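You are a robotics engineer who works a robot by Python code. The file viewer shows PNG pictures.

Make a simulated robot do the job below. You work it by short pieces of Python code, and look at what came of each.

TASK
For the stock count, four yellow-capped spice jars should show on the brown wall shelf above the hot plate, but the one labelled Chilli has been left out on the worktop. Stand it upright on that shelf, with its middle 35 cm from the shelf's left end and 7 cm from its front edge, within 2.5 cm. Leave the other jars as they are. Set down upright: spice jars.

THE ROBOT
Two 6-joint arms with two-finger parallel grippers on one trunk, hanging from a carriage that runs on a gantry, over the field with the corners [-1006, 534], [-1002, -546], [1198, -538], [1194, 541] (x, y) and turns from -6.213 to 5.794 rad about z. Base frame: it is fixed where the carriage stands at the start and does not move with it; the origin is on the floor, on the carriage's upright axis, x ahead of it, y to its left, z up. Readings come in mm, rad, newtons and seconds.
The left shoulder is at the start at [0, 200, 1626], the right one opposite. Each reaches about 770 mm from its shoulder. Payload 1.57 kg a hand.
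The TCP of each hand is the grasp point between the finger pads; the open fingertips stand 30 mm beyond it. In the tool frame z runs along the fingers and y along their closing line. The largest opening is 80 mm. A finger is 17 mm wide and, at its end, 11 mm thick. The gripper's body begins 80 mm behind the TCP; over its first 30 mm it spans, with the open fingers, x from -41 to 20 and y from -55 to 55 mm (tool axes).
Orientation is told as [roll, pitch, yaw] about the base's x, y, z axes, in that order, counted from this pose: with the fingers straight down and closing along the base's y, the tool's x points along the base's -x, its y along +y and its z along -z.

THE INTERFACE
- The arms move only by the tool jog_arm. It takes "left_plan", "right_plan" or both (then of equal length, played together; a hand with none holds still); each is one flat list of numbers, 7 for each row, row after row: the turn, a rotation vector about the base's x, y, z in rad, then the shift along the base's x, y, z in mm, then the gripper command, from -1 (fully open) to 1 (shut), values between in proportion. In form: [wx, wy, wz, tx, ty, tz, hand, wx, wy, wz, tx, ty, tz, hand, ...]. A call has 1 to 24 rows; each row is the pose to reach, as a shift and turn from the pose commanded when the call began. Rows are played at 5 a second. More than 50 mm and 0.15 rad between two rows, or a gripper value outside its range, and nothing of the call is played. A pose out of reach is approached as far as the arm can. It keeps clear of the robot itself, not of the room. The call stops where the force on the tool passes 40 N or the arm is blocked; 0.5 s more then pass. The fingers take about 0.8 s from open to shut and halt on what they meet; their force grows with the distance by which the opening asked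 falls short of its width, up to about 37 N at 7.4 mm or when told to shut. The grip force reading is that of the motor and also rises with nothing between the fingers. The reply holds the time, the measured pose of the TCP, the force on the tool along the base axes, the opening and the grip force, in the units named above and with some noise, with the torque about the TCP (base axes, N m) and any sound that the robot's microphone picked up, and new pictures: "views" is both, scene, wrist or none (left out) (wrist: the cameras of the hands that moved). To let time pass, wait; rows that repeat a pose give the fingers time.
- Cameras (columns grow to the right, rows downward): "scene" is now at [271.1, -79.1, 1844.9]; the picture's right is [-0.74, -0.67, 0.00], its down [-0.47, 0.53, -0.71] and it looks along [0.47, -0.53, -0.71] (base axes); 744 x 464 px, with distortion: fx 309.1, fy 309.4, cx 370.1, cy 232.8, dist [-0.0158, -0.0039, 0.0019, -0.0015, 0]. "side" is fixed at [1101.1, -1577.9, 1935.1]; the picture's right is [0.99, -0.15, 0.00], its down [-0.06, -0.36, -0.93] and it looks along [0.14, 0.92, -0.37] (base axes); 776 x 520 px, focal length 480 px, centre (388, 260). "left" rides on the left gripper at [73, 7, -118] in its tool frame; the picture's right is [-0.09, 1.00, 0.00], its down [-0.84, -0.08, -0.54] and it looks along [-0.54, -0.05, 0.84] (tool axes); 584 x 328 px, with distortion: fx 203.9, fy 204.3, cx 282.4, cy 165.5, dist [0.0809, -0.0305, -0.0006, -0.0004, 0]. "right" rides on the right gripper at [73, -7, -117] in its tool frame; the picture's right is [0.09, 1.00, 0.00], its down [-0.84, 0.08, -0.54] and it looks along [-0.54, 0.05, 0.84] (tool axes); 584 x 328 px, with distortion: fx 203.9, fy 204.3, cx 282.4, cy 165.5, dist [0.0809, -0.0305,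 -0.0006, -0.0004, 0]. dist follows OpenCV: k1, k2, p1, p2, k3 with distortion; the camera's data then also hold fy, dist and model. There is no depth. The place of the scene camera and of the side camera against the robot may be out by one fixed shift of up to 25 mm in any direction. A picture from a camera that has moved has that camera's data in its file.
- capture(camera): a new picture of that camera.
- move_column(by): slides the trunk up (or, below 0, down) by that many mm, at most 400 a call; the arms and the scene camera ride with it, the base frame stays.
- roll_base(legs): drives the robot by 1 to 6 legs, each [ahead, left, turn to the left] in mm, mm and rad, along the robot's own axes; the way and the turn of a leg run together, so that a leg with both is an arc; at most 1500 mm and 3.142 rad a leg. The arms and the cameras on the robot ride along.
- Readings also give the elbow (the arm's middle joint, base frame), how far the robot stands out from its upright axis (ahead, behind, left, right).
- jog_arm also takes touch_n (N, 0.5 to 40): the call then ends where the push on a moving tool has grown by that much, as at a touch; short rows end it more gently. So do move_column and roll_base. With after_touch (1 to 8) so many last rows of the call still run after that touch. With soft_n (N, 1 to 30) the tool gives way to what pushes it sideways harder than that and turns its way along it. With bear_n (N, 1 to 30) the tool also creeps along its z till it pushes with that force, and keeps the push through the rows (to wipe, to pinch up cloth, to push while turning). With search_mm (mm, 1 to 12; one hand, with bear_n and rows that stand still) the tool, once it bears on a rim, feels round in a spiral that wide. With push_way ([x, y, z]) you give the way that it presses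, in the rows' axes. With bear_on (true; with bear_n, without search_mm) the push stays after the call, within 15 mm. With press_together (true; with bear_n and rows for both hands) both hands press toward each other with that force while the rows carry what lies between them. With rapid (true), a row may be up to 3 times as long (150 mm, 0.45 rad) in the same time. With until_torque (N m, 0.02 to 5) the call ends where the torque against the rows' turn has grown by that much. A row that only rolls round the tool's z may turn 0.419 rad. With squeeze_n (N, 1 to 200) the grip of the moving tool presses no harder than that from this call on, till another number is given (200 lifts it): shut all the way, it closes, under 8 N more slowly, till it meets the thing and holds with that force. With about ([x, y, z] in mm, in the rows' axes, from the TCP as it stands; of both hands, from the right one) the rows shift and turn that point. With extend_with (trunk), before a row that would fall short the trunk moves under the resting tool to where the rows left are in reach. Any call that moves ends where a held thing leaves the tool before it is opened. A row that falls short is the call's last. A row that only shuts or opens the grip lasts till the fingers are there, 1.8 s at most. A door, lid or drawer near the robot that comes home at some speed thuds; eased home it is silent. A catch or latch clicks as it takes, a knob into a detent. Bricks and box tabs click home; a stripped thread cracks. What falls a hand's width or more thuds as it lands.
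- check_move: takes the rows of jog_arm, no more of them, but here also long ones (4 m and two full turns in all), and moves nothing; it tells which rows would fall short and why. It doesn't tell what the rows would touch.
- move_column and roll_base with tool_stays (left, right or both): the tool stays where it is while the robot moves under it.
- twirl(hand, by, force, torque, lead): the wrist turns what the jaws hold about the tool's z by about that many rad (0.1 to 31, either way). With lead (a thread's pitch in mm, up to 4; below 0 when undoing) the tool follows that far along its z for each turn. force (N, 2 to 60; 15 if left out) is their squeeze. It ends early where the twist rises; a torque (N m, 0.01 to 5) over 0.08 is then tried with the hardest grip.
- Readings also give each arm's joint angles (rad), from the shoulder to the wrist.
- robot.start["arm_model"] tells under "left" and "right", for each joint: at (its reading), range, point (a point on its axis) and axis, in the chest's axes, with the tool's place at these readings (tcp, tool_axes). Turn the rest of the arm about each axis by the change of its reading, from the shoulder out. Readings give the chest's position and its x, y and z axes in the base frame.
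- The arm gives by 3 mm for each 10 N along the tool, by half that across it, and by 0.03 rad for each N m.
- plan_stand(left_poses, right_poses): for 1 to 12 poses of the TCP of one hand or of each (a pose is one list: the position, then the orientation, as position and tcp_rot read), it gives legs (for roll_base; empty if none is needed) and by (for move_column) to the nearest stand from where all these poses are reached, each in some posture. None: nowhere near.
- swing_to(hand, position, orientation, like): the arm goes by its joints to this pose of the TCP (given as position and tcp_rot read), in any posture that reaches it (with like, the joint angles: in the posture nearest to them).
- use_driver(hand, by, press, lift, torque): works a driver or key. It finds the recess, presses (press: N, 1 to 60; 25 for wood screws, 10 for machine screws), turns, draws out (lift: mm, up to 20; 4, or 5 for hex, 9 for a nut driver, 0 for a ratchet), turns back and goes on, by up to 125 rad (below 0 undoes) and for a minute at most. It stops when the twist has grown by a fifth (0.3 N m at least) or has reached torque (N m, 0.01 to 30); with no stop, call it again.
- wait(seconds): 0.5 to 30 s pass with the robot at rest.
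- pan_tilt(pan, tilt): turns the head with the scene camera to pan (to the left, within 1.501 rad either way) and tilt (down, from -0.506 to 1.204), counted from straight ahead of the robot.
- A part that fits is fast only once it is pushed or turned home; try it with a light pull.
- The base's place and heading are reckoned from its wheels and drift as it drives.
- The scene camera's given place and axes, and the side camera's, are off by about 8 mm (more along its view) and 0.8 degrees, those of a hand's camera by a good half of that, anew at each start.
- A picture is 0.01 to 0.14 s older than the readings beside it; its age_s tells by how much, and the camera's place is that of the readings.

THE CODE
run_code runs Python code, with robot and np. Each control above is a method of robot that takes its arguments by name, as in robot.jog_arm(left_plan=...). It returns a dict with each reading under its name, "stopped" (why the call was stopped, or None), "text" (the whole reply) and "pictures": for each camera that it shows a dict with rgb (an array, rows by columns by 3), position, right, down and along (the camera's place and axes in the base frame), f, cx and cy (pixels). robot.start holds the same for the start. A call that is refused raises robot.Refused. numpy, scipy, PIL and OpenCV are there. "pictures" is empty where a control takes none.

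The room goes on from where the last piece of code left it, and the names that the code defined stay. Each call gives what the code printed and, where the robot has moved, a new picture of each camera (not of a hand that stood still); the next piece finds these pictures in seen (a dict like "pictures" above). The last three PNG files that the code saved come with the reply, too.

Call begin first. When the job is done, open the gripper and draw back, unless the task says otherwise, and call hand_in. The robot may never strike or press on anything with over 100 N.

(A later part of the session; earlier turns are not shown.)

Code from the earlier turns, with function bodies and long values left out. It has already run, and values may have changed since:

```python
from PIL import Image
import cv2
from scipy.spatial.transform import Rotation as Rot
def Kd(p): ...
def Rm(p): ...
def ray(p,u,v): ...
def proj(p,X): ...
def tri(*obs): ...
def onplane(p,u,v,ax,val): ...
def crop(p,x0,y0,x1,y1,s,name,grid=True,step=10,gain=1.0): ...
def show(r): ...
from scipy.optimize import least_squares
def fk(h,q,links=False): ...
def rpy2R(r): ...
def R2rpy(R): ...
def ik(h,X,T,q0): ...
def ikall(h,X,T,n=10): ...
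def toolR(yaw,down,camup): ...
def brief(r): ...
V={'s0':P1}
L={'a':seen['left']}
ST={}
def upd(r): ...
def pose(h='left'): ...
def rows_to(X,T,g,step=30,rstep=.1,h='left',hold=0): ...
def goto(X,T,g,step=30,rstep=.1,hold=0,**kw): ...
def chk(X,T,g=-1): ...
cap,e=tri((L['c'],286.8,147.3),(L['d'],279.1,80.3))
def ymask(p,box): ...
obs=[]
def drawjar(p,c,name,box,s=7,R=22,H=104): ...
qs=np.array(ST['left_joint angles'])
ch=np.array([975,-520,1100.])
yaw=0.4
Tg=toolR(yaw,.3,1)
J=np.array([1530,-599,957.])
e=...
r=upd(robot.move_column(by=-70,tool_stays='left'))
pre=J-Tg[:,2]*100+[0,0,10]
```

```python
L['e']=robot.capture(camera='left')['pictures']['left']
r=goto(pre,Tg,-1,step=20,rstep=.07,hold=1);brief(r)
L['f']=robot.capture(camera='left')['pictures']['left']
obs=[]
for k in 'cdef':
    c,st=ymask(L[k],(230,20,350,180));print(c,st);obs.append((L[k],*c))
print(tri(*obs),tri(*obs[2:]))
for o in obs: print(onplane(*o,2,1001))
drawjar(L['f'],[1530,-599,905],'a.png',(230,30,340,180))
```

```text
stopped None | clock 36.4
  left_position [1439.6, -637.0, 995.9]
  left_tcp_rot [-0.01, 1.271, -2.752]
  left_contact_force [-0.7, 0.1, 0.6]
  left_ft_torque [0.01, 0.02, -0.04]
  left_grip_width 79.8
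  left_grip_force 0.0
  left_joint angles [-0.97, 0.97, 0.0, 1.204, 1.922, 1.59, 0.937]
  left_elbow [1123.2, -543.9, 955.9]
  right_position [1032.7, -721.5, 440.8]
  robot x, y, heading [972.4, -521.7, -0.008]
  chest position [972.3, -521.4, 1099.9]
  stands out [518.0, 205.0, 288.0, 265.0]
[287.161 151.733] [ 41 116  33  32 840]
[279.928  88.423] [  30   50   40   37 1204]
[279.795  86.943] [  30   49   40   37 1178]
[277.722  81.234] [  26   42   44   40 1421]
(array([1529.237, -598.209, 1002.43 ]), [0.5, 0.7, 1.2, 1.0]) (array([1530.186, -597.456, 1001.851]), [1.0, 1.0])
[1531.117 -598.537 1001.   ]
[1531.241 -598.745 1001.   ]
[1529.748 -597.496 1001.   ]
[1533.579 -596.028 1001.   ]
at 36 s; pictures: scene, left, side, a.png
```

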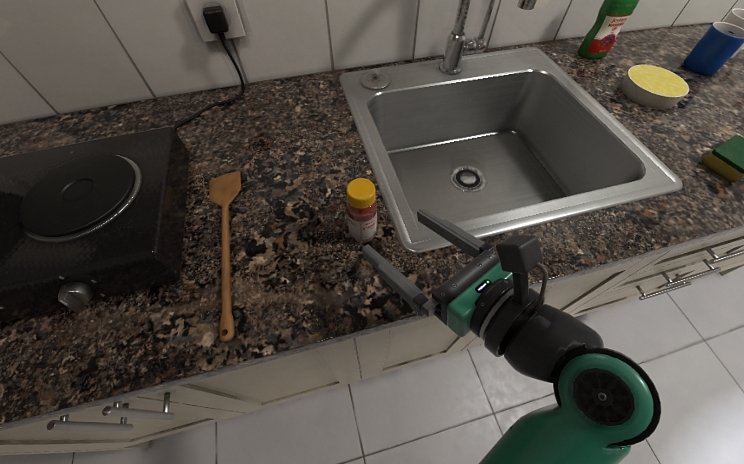

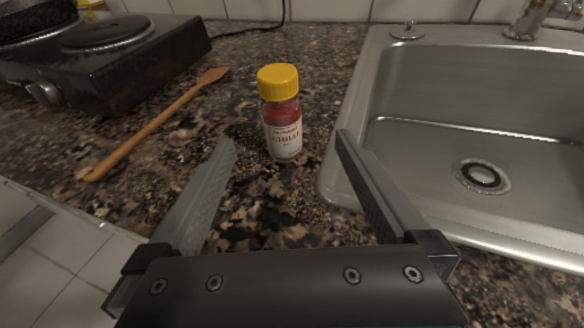

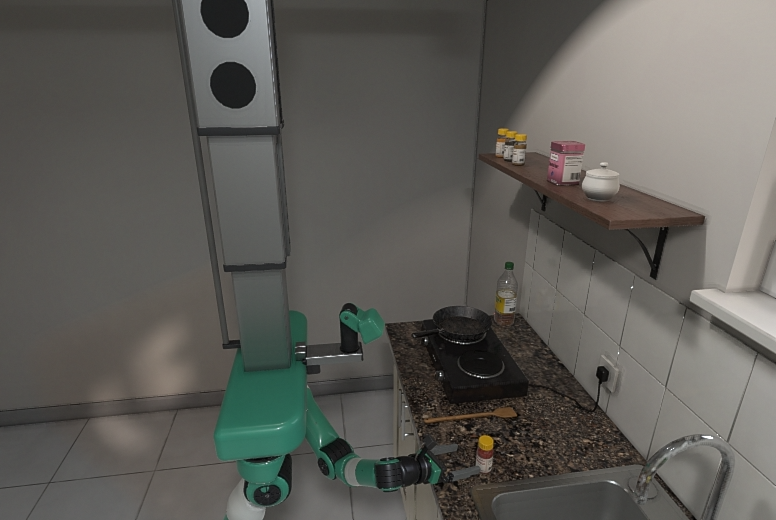

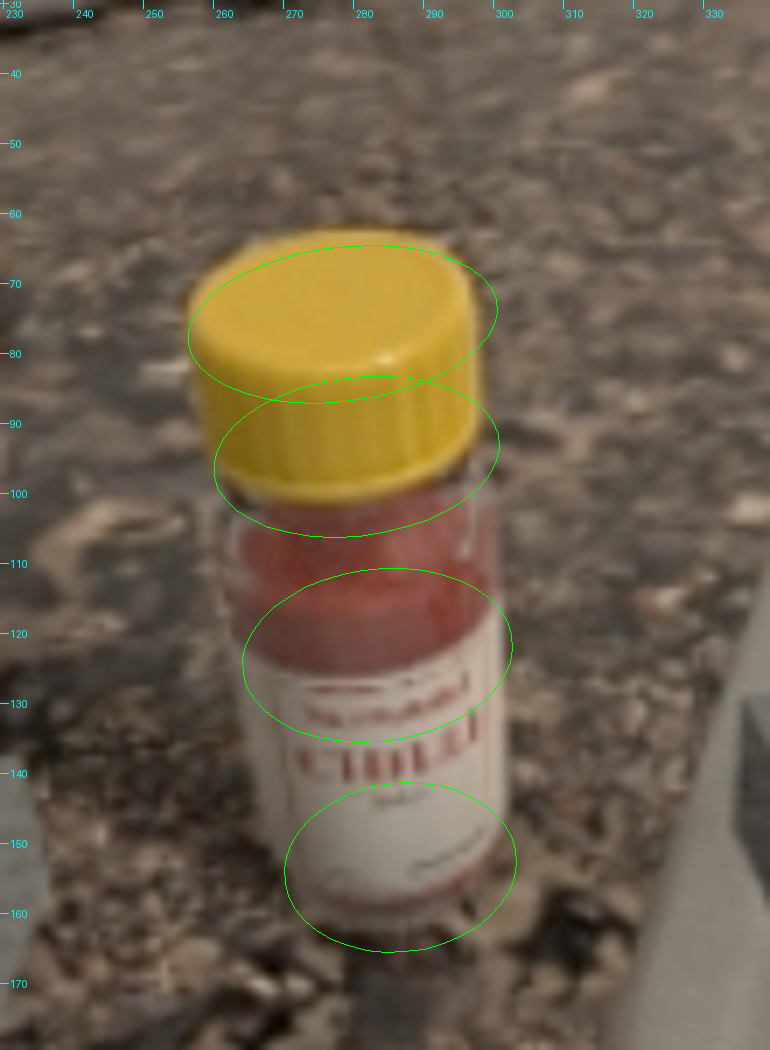

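```python
x,T=pose()
for s in (1,-1): print(proj(L['f'],[x+T@np.array([a,s*40,30]) for a in (8.5,0,-8.5)]))
J=np.array([1530,-597.5,958.])
r=goto(J-Tg[:,2]*45,Tg,-1,step=15,touch_n=4);brief(r)
L['g']=robot.capture(camera='left')['pictures']['left']
c,st=ymask(L['g'],(220,20,350,180));obs.append((L['g'],*c));print(tri(*obs[2:]),tri(*obs))
crop(L['g'],200,60,380,240,5,'a.png',gain=1.4)
```

```text
[[333.433 130.584]
 [332.911 140.676]
 [332.435 150.184]]
[[230.542 139.312]
 [232.994 148.914]
 [235.294 157.975]]
stopped None | clock 39.3
  left_position [1491.3, -614.0, 972.0]
  left_tcp_rot [0.013, 1.267, -2.731]
  left_contact_force [0.9, -0.1, -0.5]
  left_ft_torque [0.03, 0.0, 0.0]
  left_grip_width 79.8
  left_grip_force 0.0
  left_joint angles [-0.857, 0.979, 0.0, 1.079, 1.983, 1.457, 1.018]
  left_elbow [1148.5, -525.3, 958.8]
  right_position [1032.9, -721.4, 440.7]
  robot x, y, heading [972.4, -521.7, -0.008]
  chest position [972.4, -521.4, 1099.9]
  stands out [569.0, 205.0, 289.0, 265.0]
(array([1530.17 , -597.361, 1002.324]), [1.4, 0.6, 0.9]) (array([1528.639, -598.201, 1003.115]), [0.5, 0.9, 1.5, 0.6, 1.0])
at 39 s; pictures: scene, left, side, a.png
```

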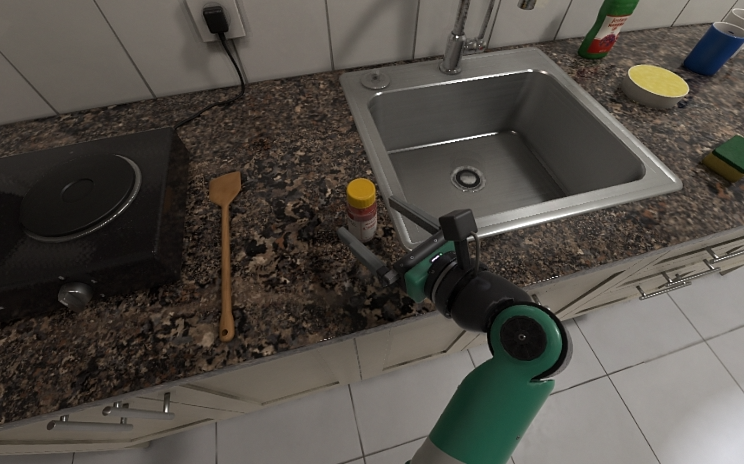

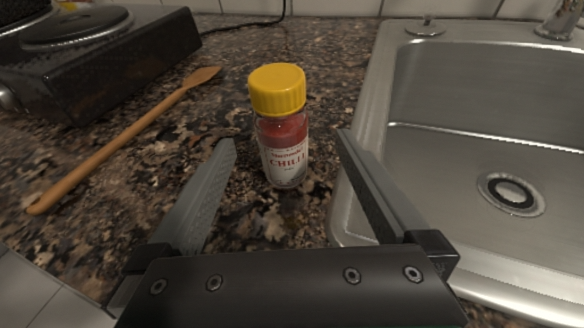

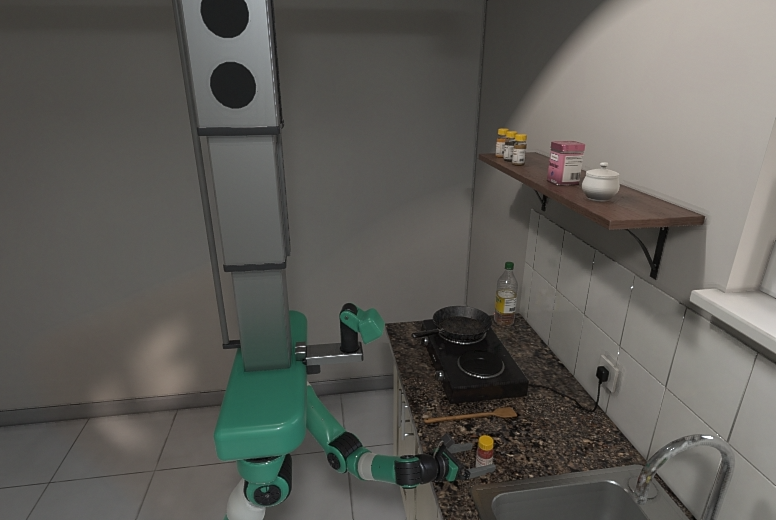

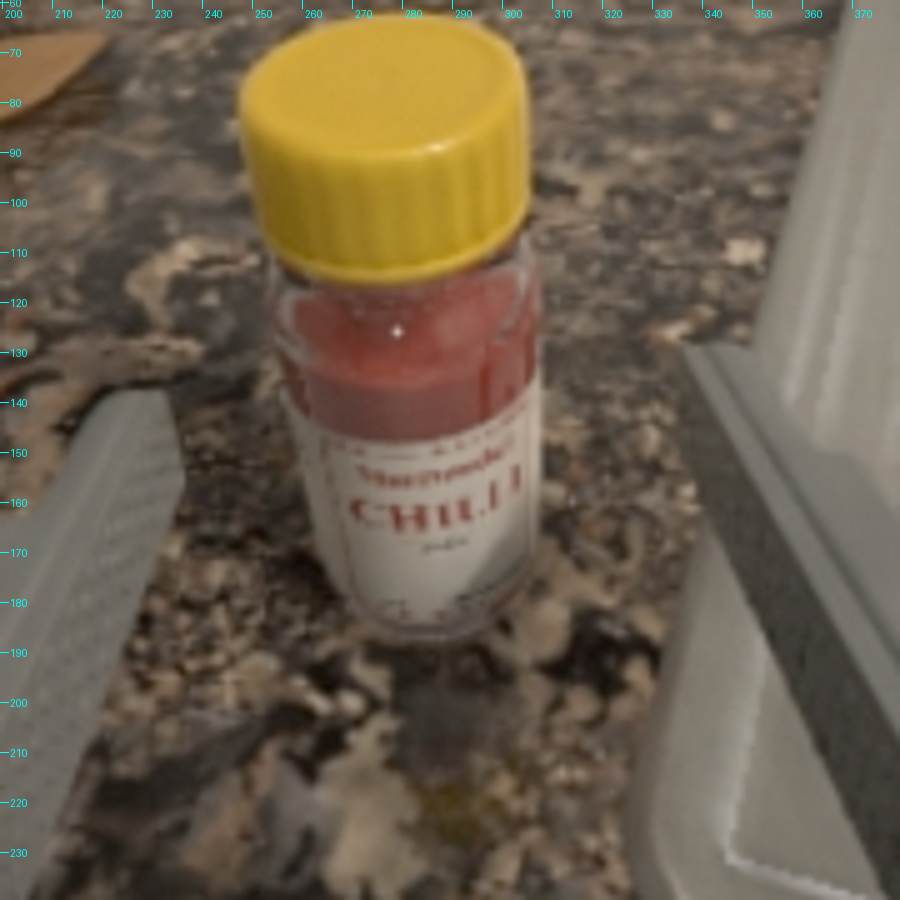

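```python
J=np.array([1529,-596.5,957.])
r=goto(J,None,-1,step=15,touch_n=4,hold=1);brief(r)
L['h']=robot.capture(camera='left')['pictures']['left']
x,T=pose();print(T)
drawjar(L['h'],[1529,-597,905],'a.png',(200,50,380,260),s=4,H=106)
crop(robot.capture(camera='side')['pictures']['side'],400,410,530,510,8,'b.png',gain=1.3)
```

```text
stopped None | clock 41.6
  left_position [1530.2, -596.0, 957.6]
  left_tcp_rot [0.013, 1.267, -2.729]
  left_contact_force [-0.1, 0.3, -0.6]
  left_ft_torque [-0.02, 0.01, -0.03]
  left_grip_width 79.8
  left_grip_force 0.1
  left_joint angles [-0.775, 1.019, 0.0, 0.93, 2.005, 1.346, 1.086]
  left_elbow [1167.2, -512.1, 971.1]
  right_position [1032.8, -721.5, 440.7]
  robot x, y, heading [972.4, -521.7, -0.008]
  chest position [972.3, -521.4, 1099.9]
  stands out [607.0, 205.0, 289.0, 265.0]
[[ 0.274  0.39   0.879]
 [ 0.12  -0.921  0.371]
 [ 0.954  0.004 -0.299]]
at 42 s; pictures: scene, left, side, a.png, b.png
```

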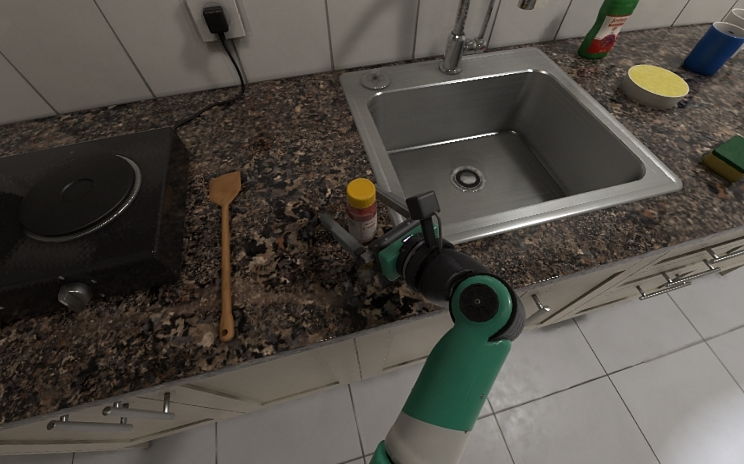

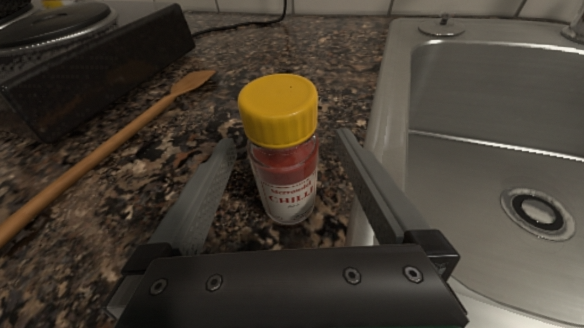

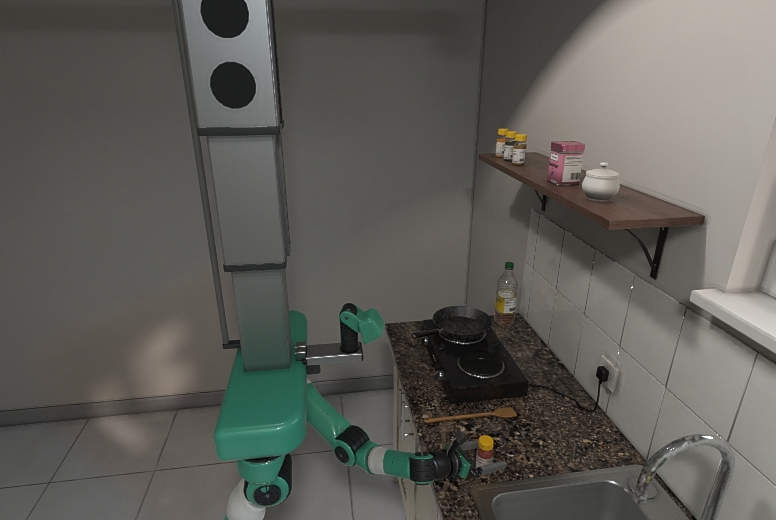

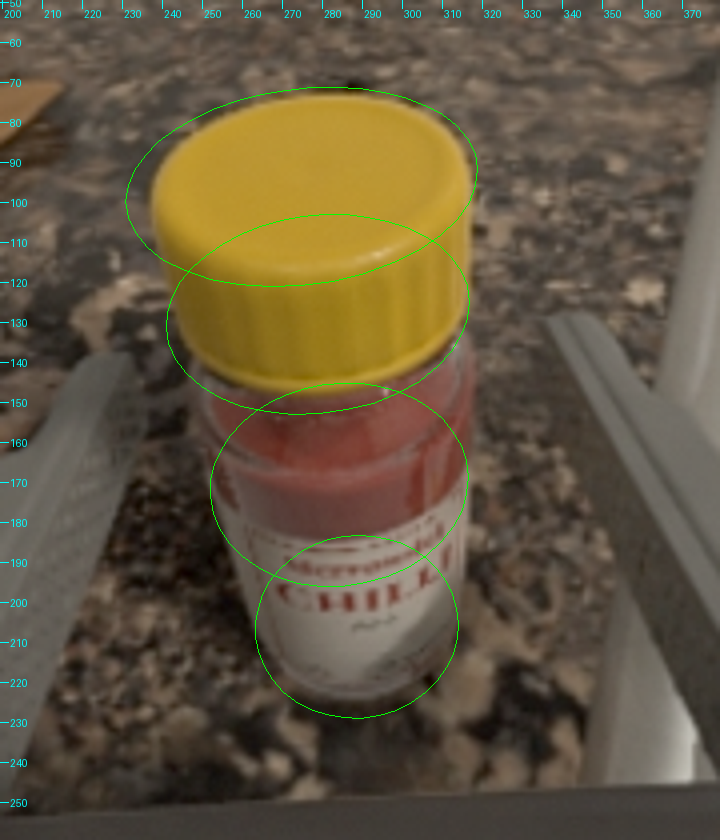

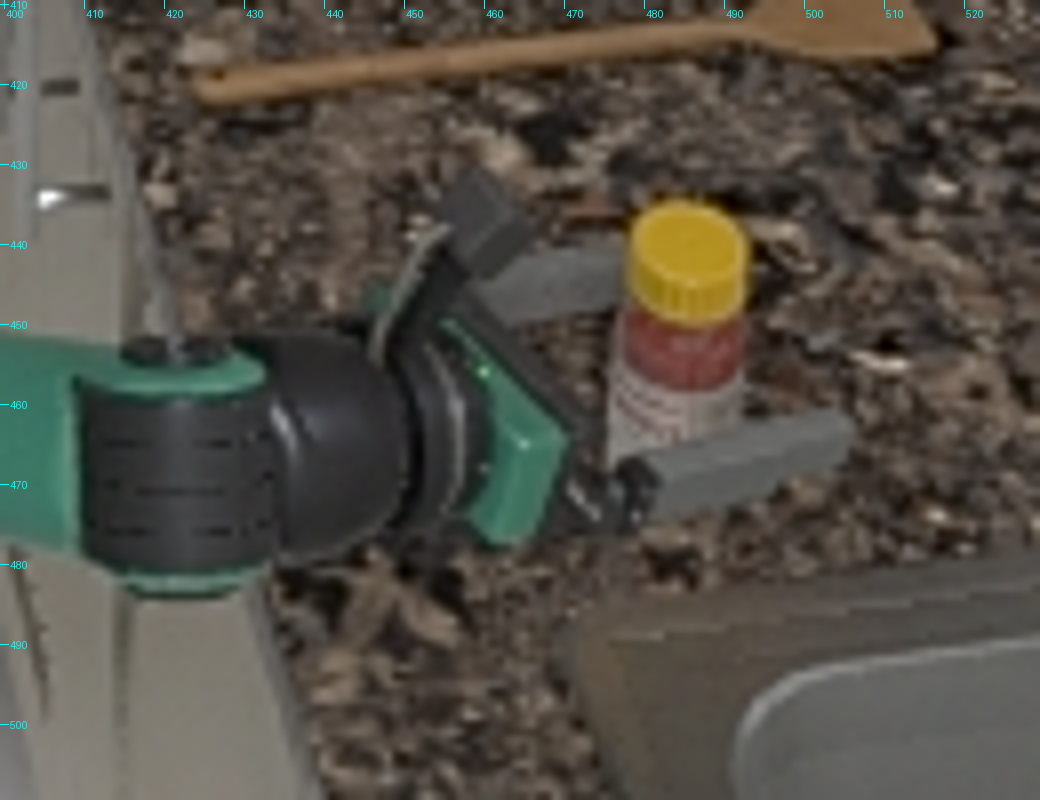

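```python
r=upd(robot.jog_arm(left_plan=[0,0,0,0,0,0,1]*4,squeeze_n=20));brief(r)
r=upd(robot.wait(seconds=0.6));brief(r)
Xg,Tgr=pose()
L['i']=robot.capture(camera='left')['pictures']['left']
if 36<r['left_grip_width']<50:
    r=upd(robot.jog_arm(left_plan=sum([[0,0,0,0,0,z,1] for z in (5,15,30,45,60,60)],[])));brief(r)
    r=upd(robot.wait(seconds=0.6));brief(r)
    L['j']=robot.capture(camera='left')['pictures']['left']
    for k in 'hij': print(ymask(L[k],(200,20,380,200)))
```

```text
stopped None | clock 44.1
  left_position [1530.3, -596.2, 957.5]
  left_tcp_rot [0.011, 1.267, -2.733]
  left_contact_force [0.1, -0.9, 0.7]
  left_ft_torque [0.02, 0.0, -0.02]
  left_grip_width 41.9
  left_grip_force 17.8
  left_joint angles [-0.775, 1.019, 0.0, 0.929, 2.005, 1.346, 1.086]
  left_elbow [1167.2, -512.1, 971.1]
  right_position [1032.7, -721.5, 440.7]
  robot x, y, heading [972.4, -521.7, -0.008]
  chest position [972.3, -521.4, 1099.9]
  stands out [600.0, 205.0, 289.0, 265.0]
stopped None | clock 44.7
  left_position [1530.3, -596.2, 957.5]
  left_tcp_rot [0.011, 1.267, -2.733]
  left_contact_force [1.1, -0.2, -0.1]
  left_ft_torque [0.0, 0.01, 0.03]
  left_grip_width 41.9
  left_grip_force 18.2
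  left_joint angles [-0.775, 1.019, 0.0, 0.929, 2.005, 1.346, 1.086]
  left_elbow [1167.2, -512.1, 971.1]
  right_position [1032.7, -721.5, 440.7]
  robot x, y, heading [972.4, -521.7, -0.008]
  chest position [972.3, -521.4, 1099.9]
  stands out [600.0, 205.0, 289.0, 265.0]
stopped None | clock 46.2
  left_position [1529.8, -595.6, 1019.8]
  left_tcp_rot [0.013, 1.267, -2.731]
  left_contact_force [0.6, 0.2, -2.3]
  left_ft_torque [0.03, 0.04, -0.05]
  left_grip_width 41.9
  left_grip_force 17.8
  left_joint angles [-0.775, 1.112, 0.0, 0.993, 2.033, 1.412, 0.942]
  left_elbow [1176.3, -520.7, 994.2]
  right_position [1032.6, -721.4, 440.7]
  robot x, y, heading [972.4, -521.7, -0.008]
  chest position [972.2, -521.4, 1099.9]
  stands out [600.0, 205.0, 289.0, 265.0]
stopped None | clock 46.8
  left_position [1529.7, -595.8, 1019.8]
  left_tcp_rot [0.013, 1.267, -2.731]
  left_contact_force [0.4, -0.6, -1.3]
  left_ft_torque [0.01, 0.02, 0.01]
  left_grip_width 41.9
  left_grip_force 18.3
  left_joint angles [-0.775, 1.112, 0.0, 0.993, 2.033, 1.412, 0.942]
  left_elbow [1175.7, -522.0, 996.8]
  right_position [1032.5, -721.5, 440.7]
  robot x, y, heading [972.4, -521.7, -0.008]
  chest position [972.2, -521.4, 1099.9]
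  stands out [599.0, 205.0, 289.0, 265.0]
(array([278.632, 109.525]), array([  37,   53,   82,   76, 5062], dtype=int32))
(array([278.206, 109.258]), array([  37,   52,   82,   76, 5064], dtype=int32))
(array([278.197, 109.16 ]), array([  37,   52,   82,   77, 5109], dtype=int32))
at 47 s; pictures: scene, left, side
```

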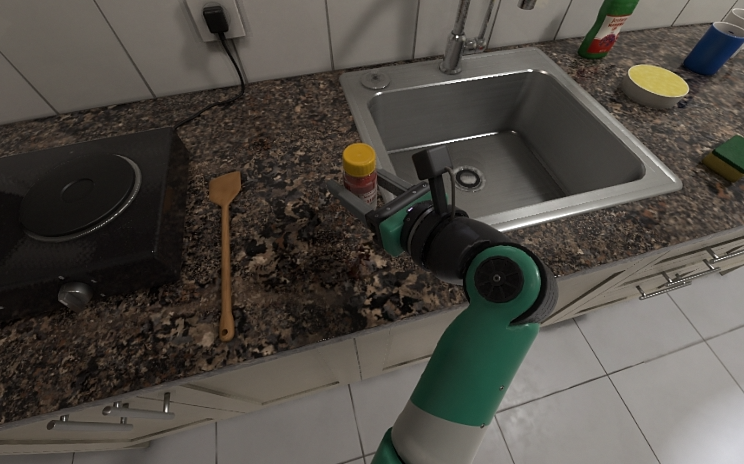

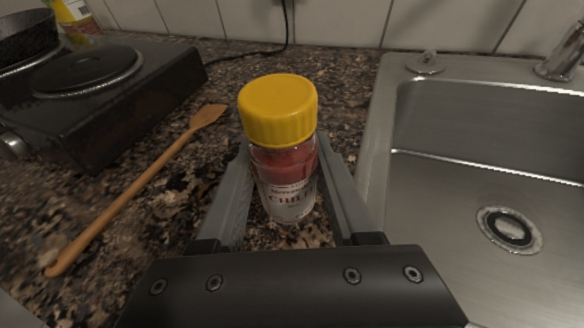

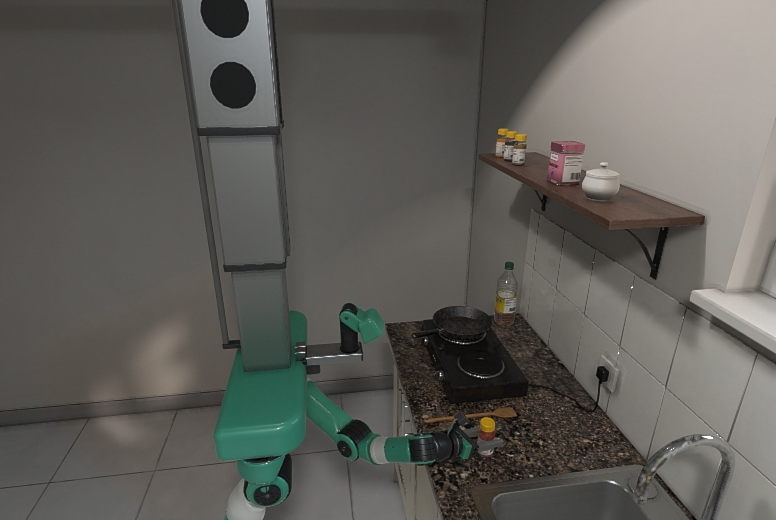

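```python
r=upd(robot.move_column(by=260));print(r['stopped'])
r=upd(robot.roll_base(legs=[[-50,0,0]]));print(r['stopped'])
r=upd(robot.move_column(by=270));brief(r)
Tp=Rot.from_rotvec([0,0,-0.4]).as_matrix()@Tgr
print(Tp)
ch=np.array(ST['chest position']);qs=np.array(ST['left_joint angles'])
for X in ([630,-30,75],[670,-30,75],[670,-30,30],[580,-30,60]):
    q,e=ik('left',np.array(X,float),Tp,qs);print(X,q,round(e,1),fk('left',q,True)[2][5])
chk(ch+[630,-30,75],Tp,1)
```

```text
None
None
stopped None | clock 55.4
  left_position [1479.7, -595.9, 1547.9]
  left_tcp_rot [0.01, 1.266, -2.736]
  left_contact_force [-0.2, 0.2, -0.8]
  left_ft_torque [-0.02, -0.01, 0.03]
  left_grip_width 41.9
  left_grip_force 18.4
  left_joint angles [-0.775, 1.112, 0.0, 1.0, 2.035, 1.415, 0.935]
  left_elbow [1129.4, -524.9, 1522.7]
  right_position [982.8, -719.7, 970.4]
  robot x, y, heading [921.2, -516.3, -0.015]
  chest position [920.5, -519.4, 1627.8]
  stands out [599.0, 206.0, 289.0, 265.0]
[[ 0.299 -0.002  0.954]
 [ 0.003 -1.    -0.003]
 [ 0.954  0.003 -0.299]]
[630, -30, 75] [-0.504  1.385  0.     1.098  2.645  1.291  0.314] 0.0 [415.25  -29.374 142.312]
[670, -30, 75] [-0.466  1.54   0.     0.694  2.631  1.06   0.419] 0.0 [455.25  -29.373 142.312]
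[670, -30, 30] [-0.466  1.391  0.     0.845  2.632  1.062  0.418] 0.0 [455.25  -29.373  97.312]
[580, -30, 60] [-0.56   1.234  0.     1.448  2.61   1.48   0.241] 0.0 [365.25  -29.374 127.311]
every row is in reach
at 55 s; pictures: scene, right, left, side
```

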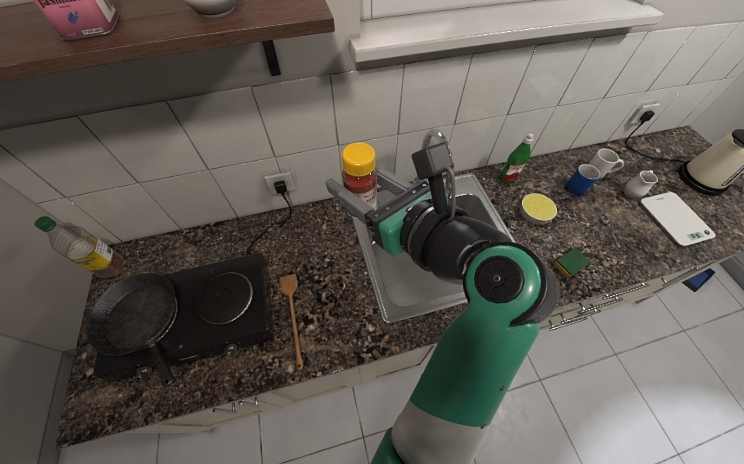

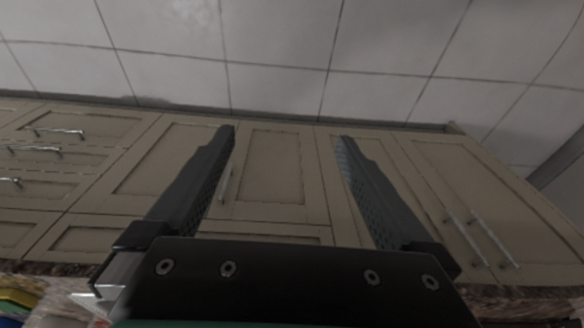

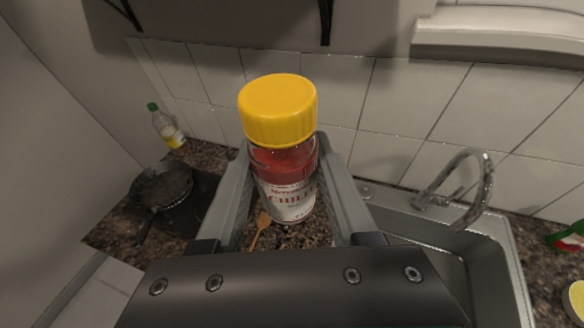

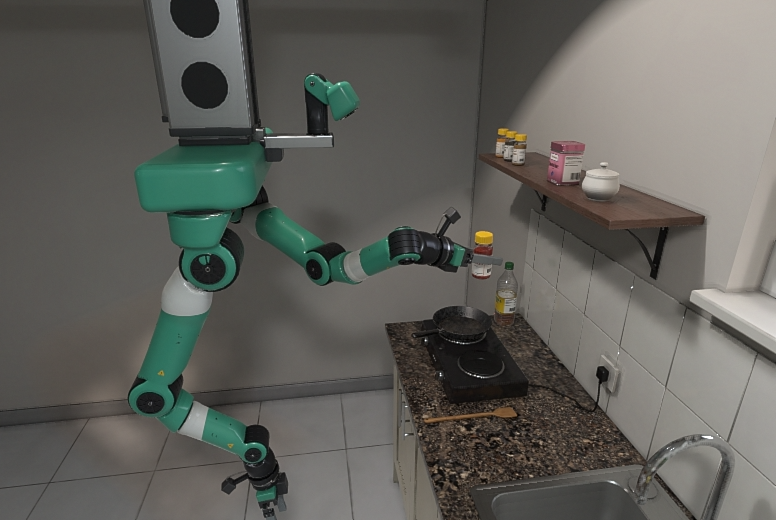

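```python
r=upd(robot.pan_tilt(pan=0.0,tilt=0.55))
r=goto(ch+[620,-40,75],Tp,1,step=18,rstep=.05,hold=1);brief(r)
r=upd(robot.roll_base(legs=[[0,470,0.015]]));print(r['stopped'],r['robot x, y, heading'])
r=upd(robot.roll_base(legs=[[90,0,0]]));brief(r)
V['t1']=robot.capture(camera='scene')['pictures']['scene'];L['t1']=robot.capture(camera='left')['pictures']['left']
```

```text
stopped None | clock 59.5
  left_position [1541.2, -561.6, 1703.2]
  left_tcp_rot [0.004, 1.265, -3.141]
  left_contact_force [0.3, 0.1, -0.2]
  left_ft_torque [-0.01, -0.02, 0.01]
  left_grip_width 41.9
  left_grip_force 18.1
  left_joint angles [-0.527, 1.368, 0.0, 1.15, 2.615, 1.333, 0.314]
  left_elbow [1186.2, -477.7, 1598.9]
  right_position [982.7, -719.7, 970.9]
  robot x, y, heading [921.2, -516.3, -0.015]
  chest position [920.5, -519.5, 1627.9]
  stands out [650.0, 206.0, 286.0, 265.0]
None [924.1, -47.0, 0.008]
stopped None | clock 63.7
  left_position [1630.9, -78.3, 1702.2]
  left_tcp_rot [0.004, 1.266, -3.121]
  left_contact_force [0.4, -0.2, -1.4]
  left_ft_torque [-0.04, 0.04, 0.0]
  left_grip_width 41.9
  left_grip_force 18.1
  left_joint angles [-0.527, 1.368, 0.0, 1.152, 2.615, 1.335, 0.314]
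  left_elbow [1273.6, 2.1, 1598.0]
  right_position [1075.7, -247.4, 970.7]
  robot x, y, heading [1014.3, -48.5, -0.002]
  chest position [1011.9, -46.9, 1628.1]
  stands out [650.0, 206.0, 286.0, 265.0]
at 64 s; pictures: scene, right, left, side
```

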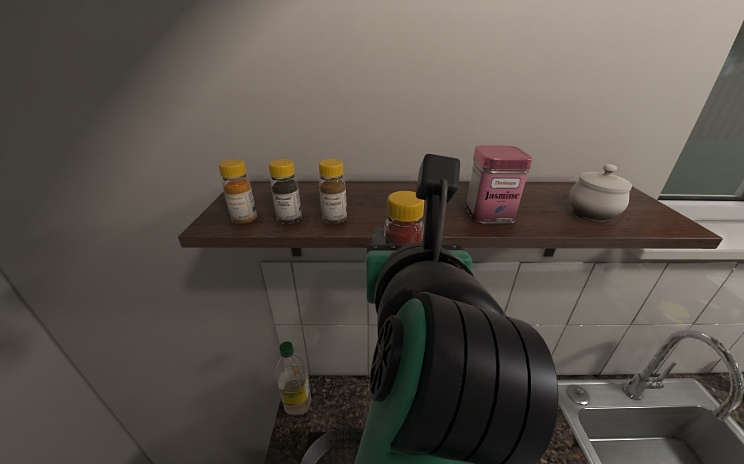

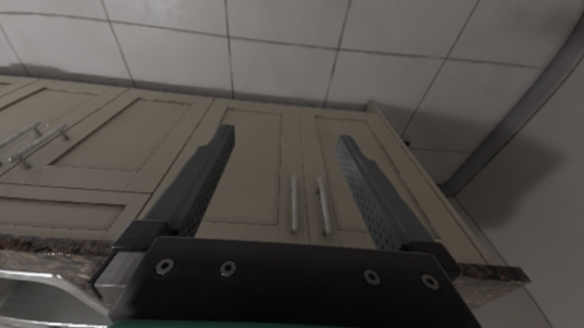

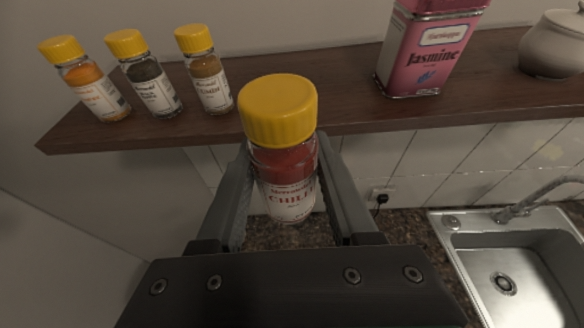

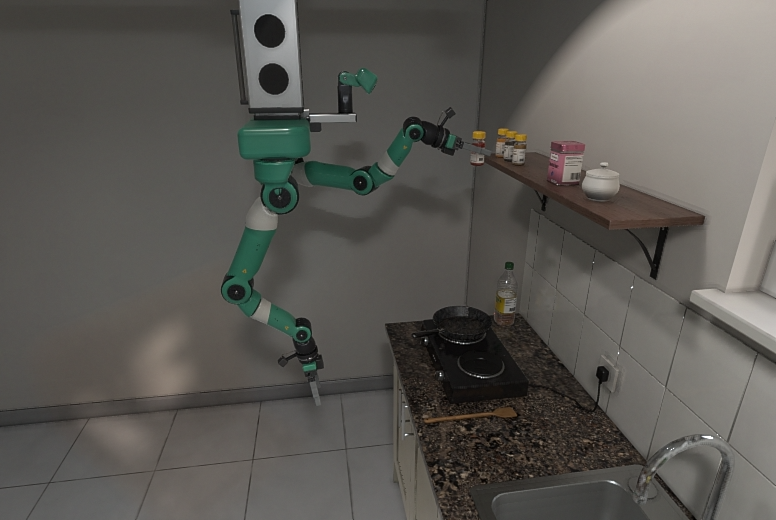

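```python
crop(V['t1'],170,150,360,260,8,'a.png',gain=1.3)
crop(V['t1'],560,155,744,260,8,'b.png',gain=1.3)
crop(L['t1'],20,10,260,170,6,'c.png',gain=1.4)
```

```text
at 64 s; pictures: a.png, b.png, c.png
```

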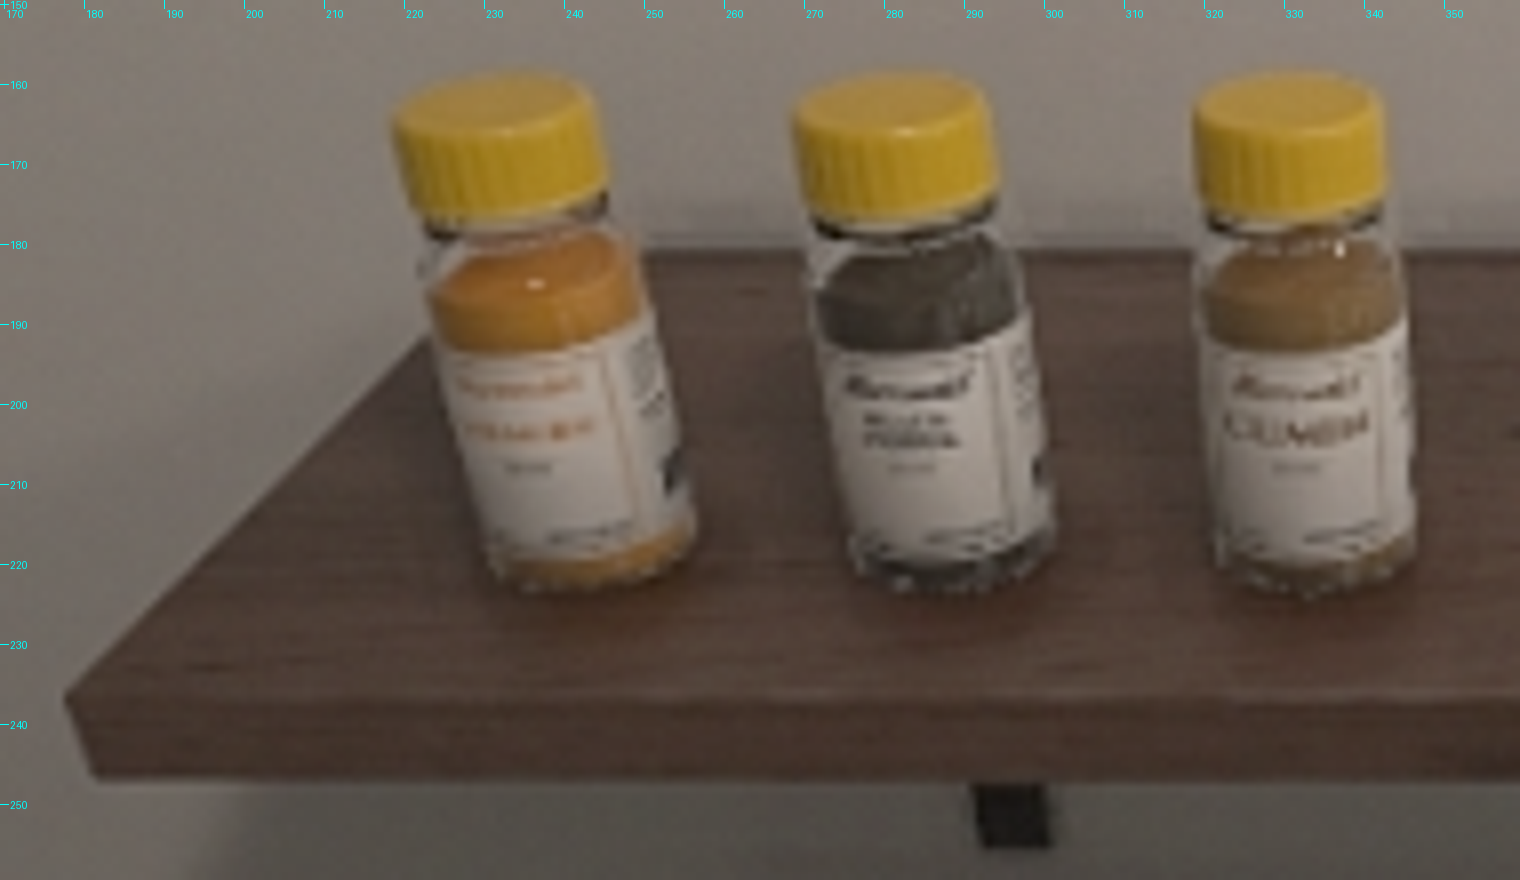

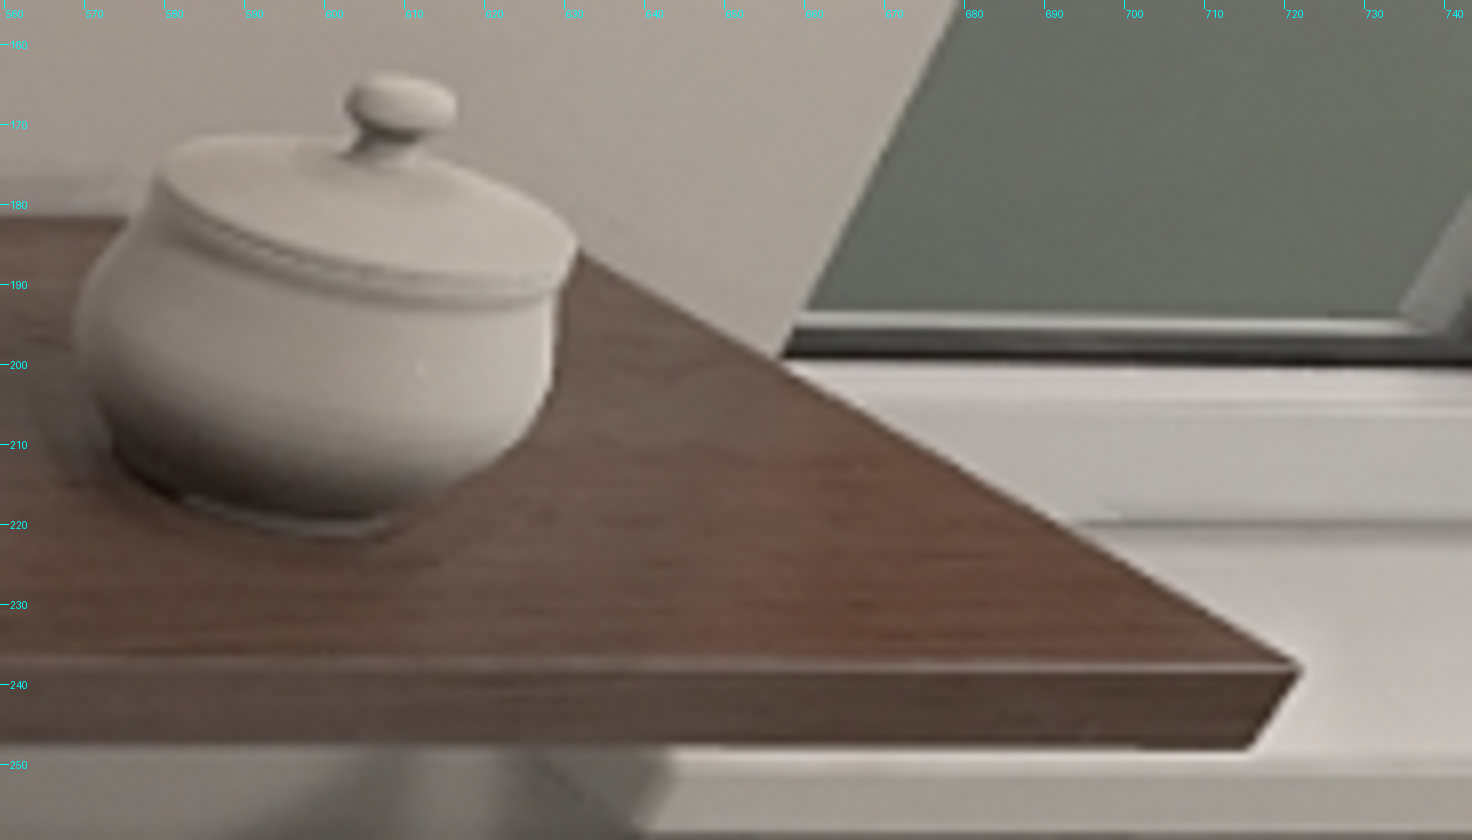

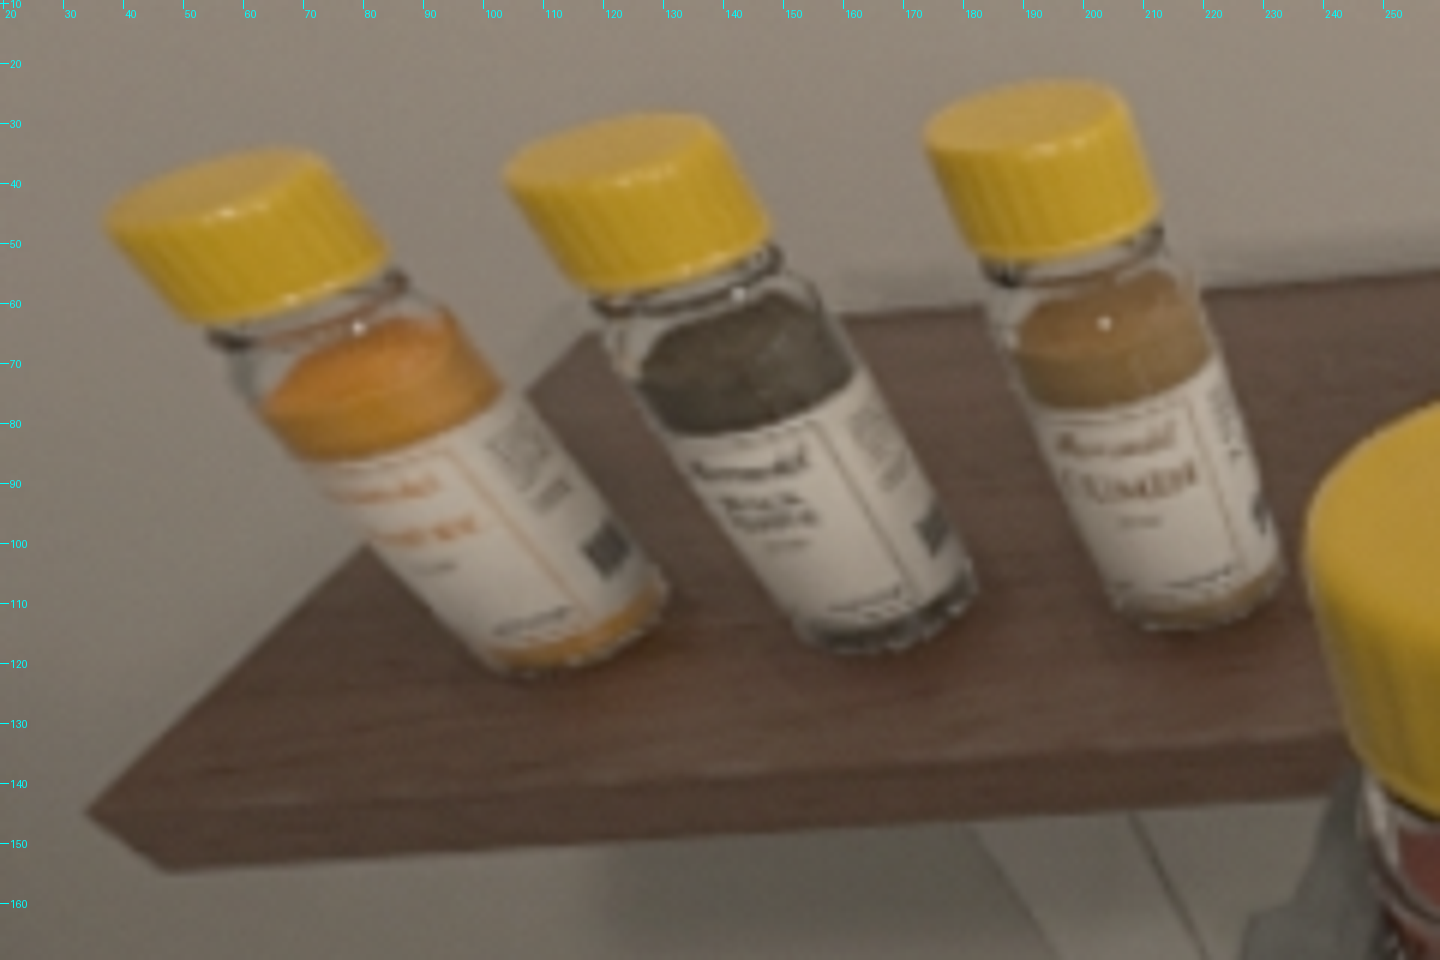

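```python
for nm,uv in dict(FL=(177.5,236.4),FR=(722.3,238)).items(): print(nm,onplane(V['t1'],*uv,2,1606.4))
for uv in ((231.2,162.7),(280.8,162.4),(330.4,162.2)): print('cap',onplane(V['t1'],*uv,2,1710.5))
# wrist camera, with the small offset seen at the fingertips taken out
off=np.array([1.8,-1.5])
W={'FLt':(33.3,145),'FLb':(46.8,155),'cap1':(55.2,40.2),'cap2':(120.7,34.5),'cap3':(190.2,28.8)}
def fitshelf(p,W,edge=(),off=off,model=None):
    def f(v):
        R=Rot.from_rotvec([0,0,v[3]]).as_matrix();o=v[:3];res=[]
        M={'FLt':[0,0,0],'FLb':[0,0,-21],'cap1':[v[4],-90.3,104.5],'cap2':[v[4],-170,104.5],'cap3':[v[4],-249.8,104.5],'FRt':[0,-900.5,0],'FRb':[0,-900.5,-21]}
        for k,uv in W.items(): res+=list(proj(p,o+R@np.array(M[k]))[0]+off-uv)
        for uv,dz in edge:
            X=onplane(p,*(np.array(uv)-off),2,o[2]+dz);res.append((R.T@(X-o))[0]*.5)
        res.append((v[4]-57)*.3)
        return res
    s=least_squares(f,[1754,269,1606,0,57]);v=s.x
    R=Rot.from_rotvec([0,0,v[3]]).as_matrix()
    print('FL',v[:3],'yaw',round(v[3],4),'capx',round(v[4],1),'rms',round(np.sqrt(np.mean(s.fun**2)),2),'target',v[:3]+R@[70,-350,0])
    return v
v=fitshelf(L['t1'],W,edge=[((120,150.6),-21),((230,142.7),-21),((230,132.8),0)])
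v=fitshelf(V['t1'],{'FLt':(177.5,236.4),'FLb':(181.2,246.6),'FRt':(722.3,238),'FRb':(715.6,248.2),'cap1':(231.2,162.7),'cap2':(280.8,162.4),'cap3':(330.4,162.2)},off=np.zeros(2))
print(ST['left_position'])
```

```text
FL [1753.862  269.009 1606.4  ]
FR [1754.823 -630.746 1606.4  ]
cap [1809.939  178.626 1710.5  ]
cap [1810.903   99.233 1710.5  ]
cap [1811.855   19.954 1710.5  ]
FL [1756.537  275.609 1627.439] yaw 0.0001 capx 58.7 rms 0.57 target [1826.588  -74.38  1627.439]
FL [1754.226  269.317 1606.303] yaw 0.0009 capx 56.4 rms 0.2 target [1824.555  -80.618 1606.303]
[1630.9, -78.3, 1702.2]
at 64 s; pictures: none, as the robot has not moved
```

```python
r=upd(robot.move_column(by=7))
r=upd(robot.jog_arm(left_plan=[0,0,0,0,0,8,1, 0,0,0,0,0,16,1, 0,0,0,0,0,16,1]));brief(r)
L['t2']=robot.capture(camera='left')['pictures']['left']
r=upd(robot.roll_base(legs=[[155,0,0]],touch_n=5));brief(r)
V['t3']=robot.capture(camera='scene')['pictures']['scene'];L['t3']=robot.capture(camera='left')['pictures']['left']
crop(L['t3'],0,0,584,328,3,'c.png',gain=1.4,step=20)
```

```text
stopped None | clock 65.3
  left_position [1631.0, -79.4, 1727.1]
  left_tcp_rot [0.003, 1.266, -3.121]
  left_contact_force [-0.3, 0.4, -0.1]
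  left_ft_torque [0.0, 0.0, -0.02]
  left_grip_width 41.9
  left_grip_force 18.2
  left_joint angles [-0.527, 1.426, 0.0, 1.1, 2.615, 1.34, 0.311]
  left_elbow [1275.9, 2.2, 1620.3]
  right_position [1074.5, -246.3, 978.4]
  robot x, y, heading [1014.7, -48.5, -0.002]
  chest position [1012.8, -46.8, 1631.6]
  stands out [650.0, 208.0, 286.0, 265.0]
stopped None | clock 68.7
  left_position [1782.9, -75.7, 1726.4]
  left_tcp_rot [0.005, 1.267, -3.118]
  left_contact_force [-0.2, 0.1, -0.4]
  left_ft_torque [-0.03, 0.0, -0.01]
  left_grip_width 41.9
  left_grip_force 18.1
  left_joint angles [-0.527, 1.426, 0.0, 1.1, 2.615, 1.34, 0.311]
  left_elbow [1428.0, 1.8, 1619.4]
  right_position [1227.2, -244.4, 978.3]
  robot x, y, heading [1163.3, -44.7, 0.008]
  chest position [1163.7, -47.0, 1631.6]
  stands out [650.0, 208.0, 286.0, 265.0]
at 69 s; pictures: scene, right, left, side, c.png
```

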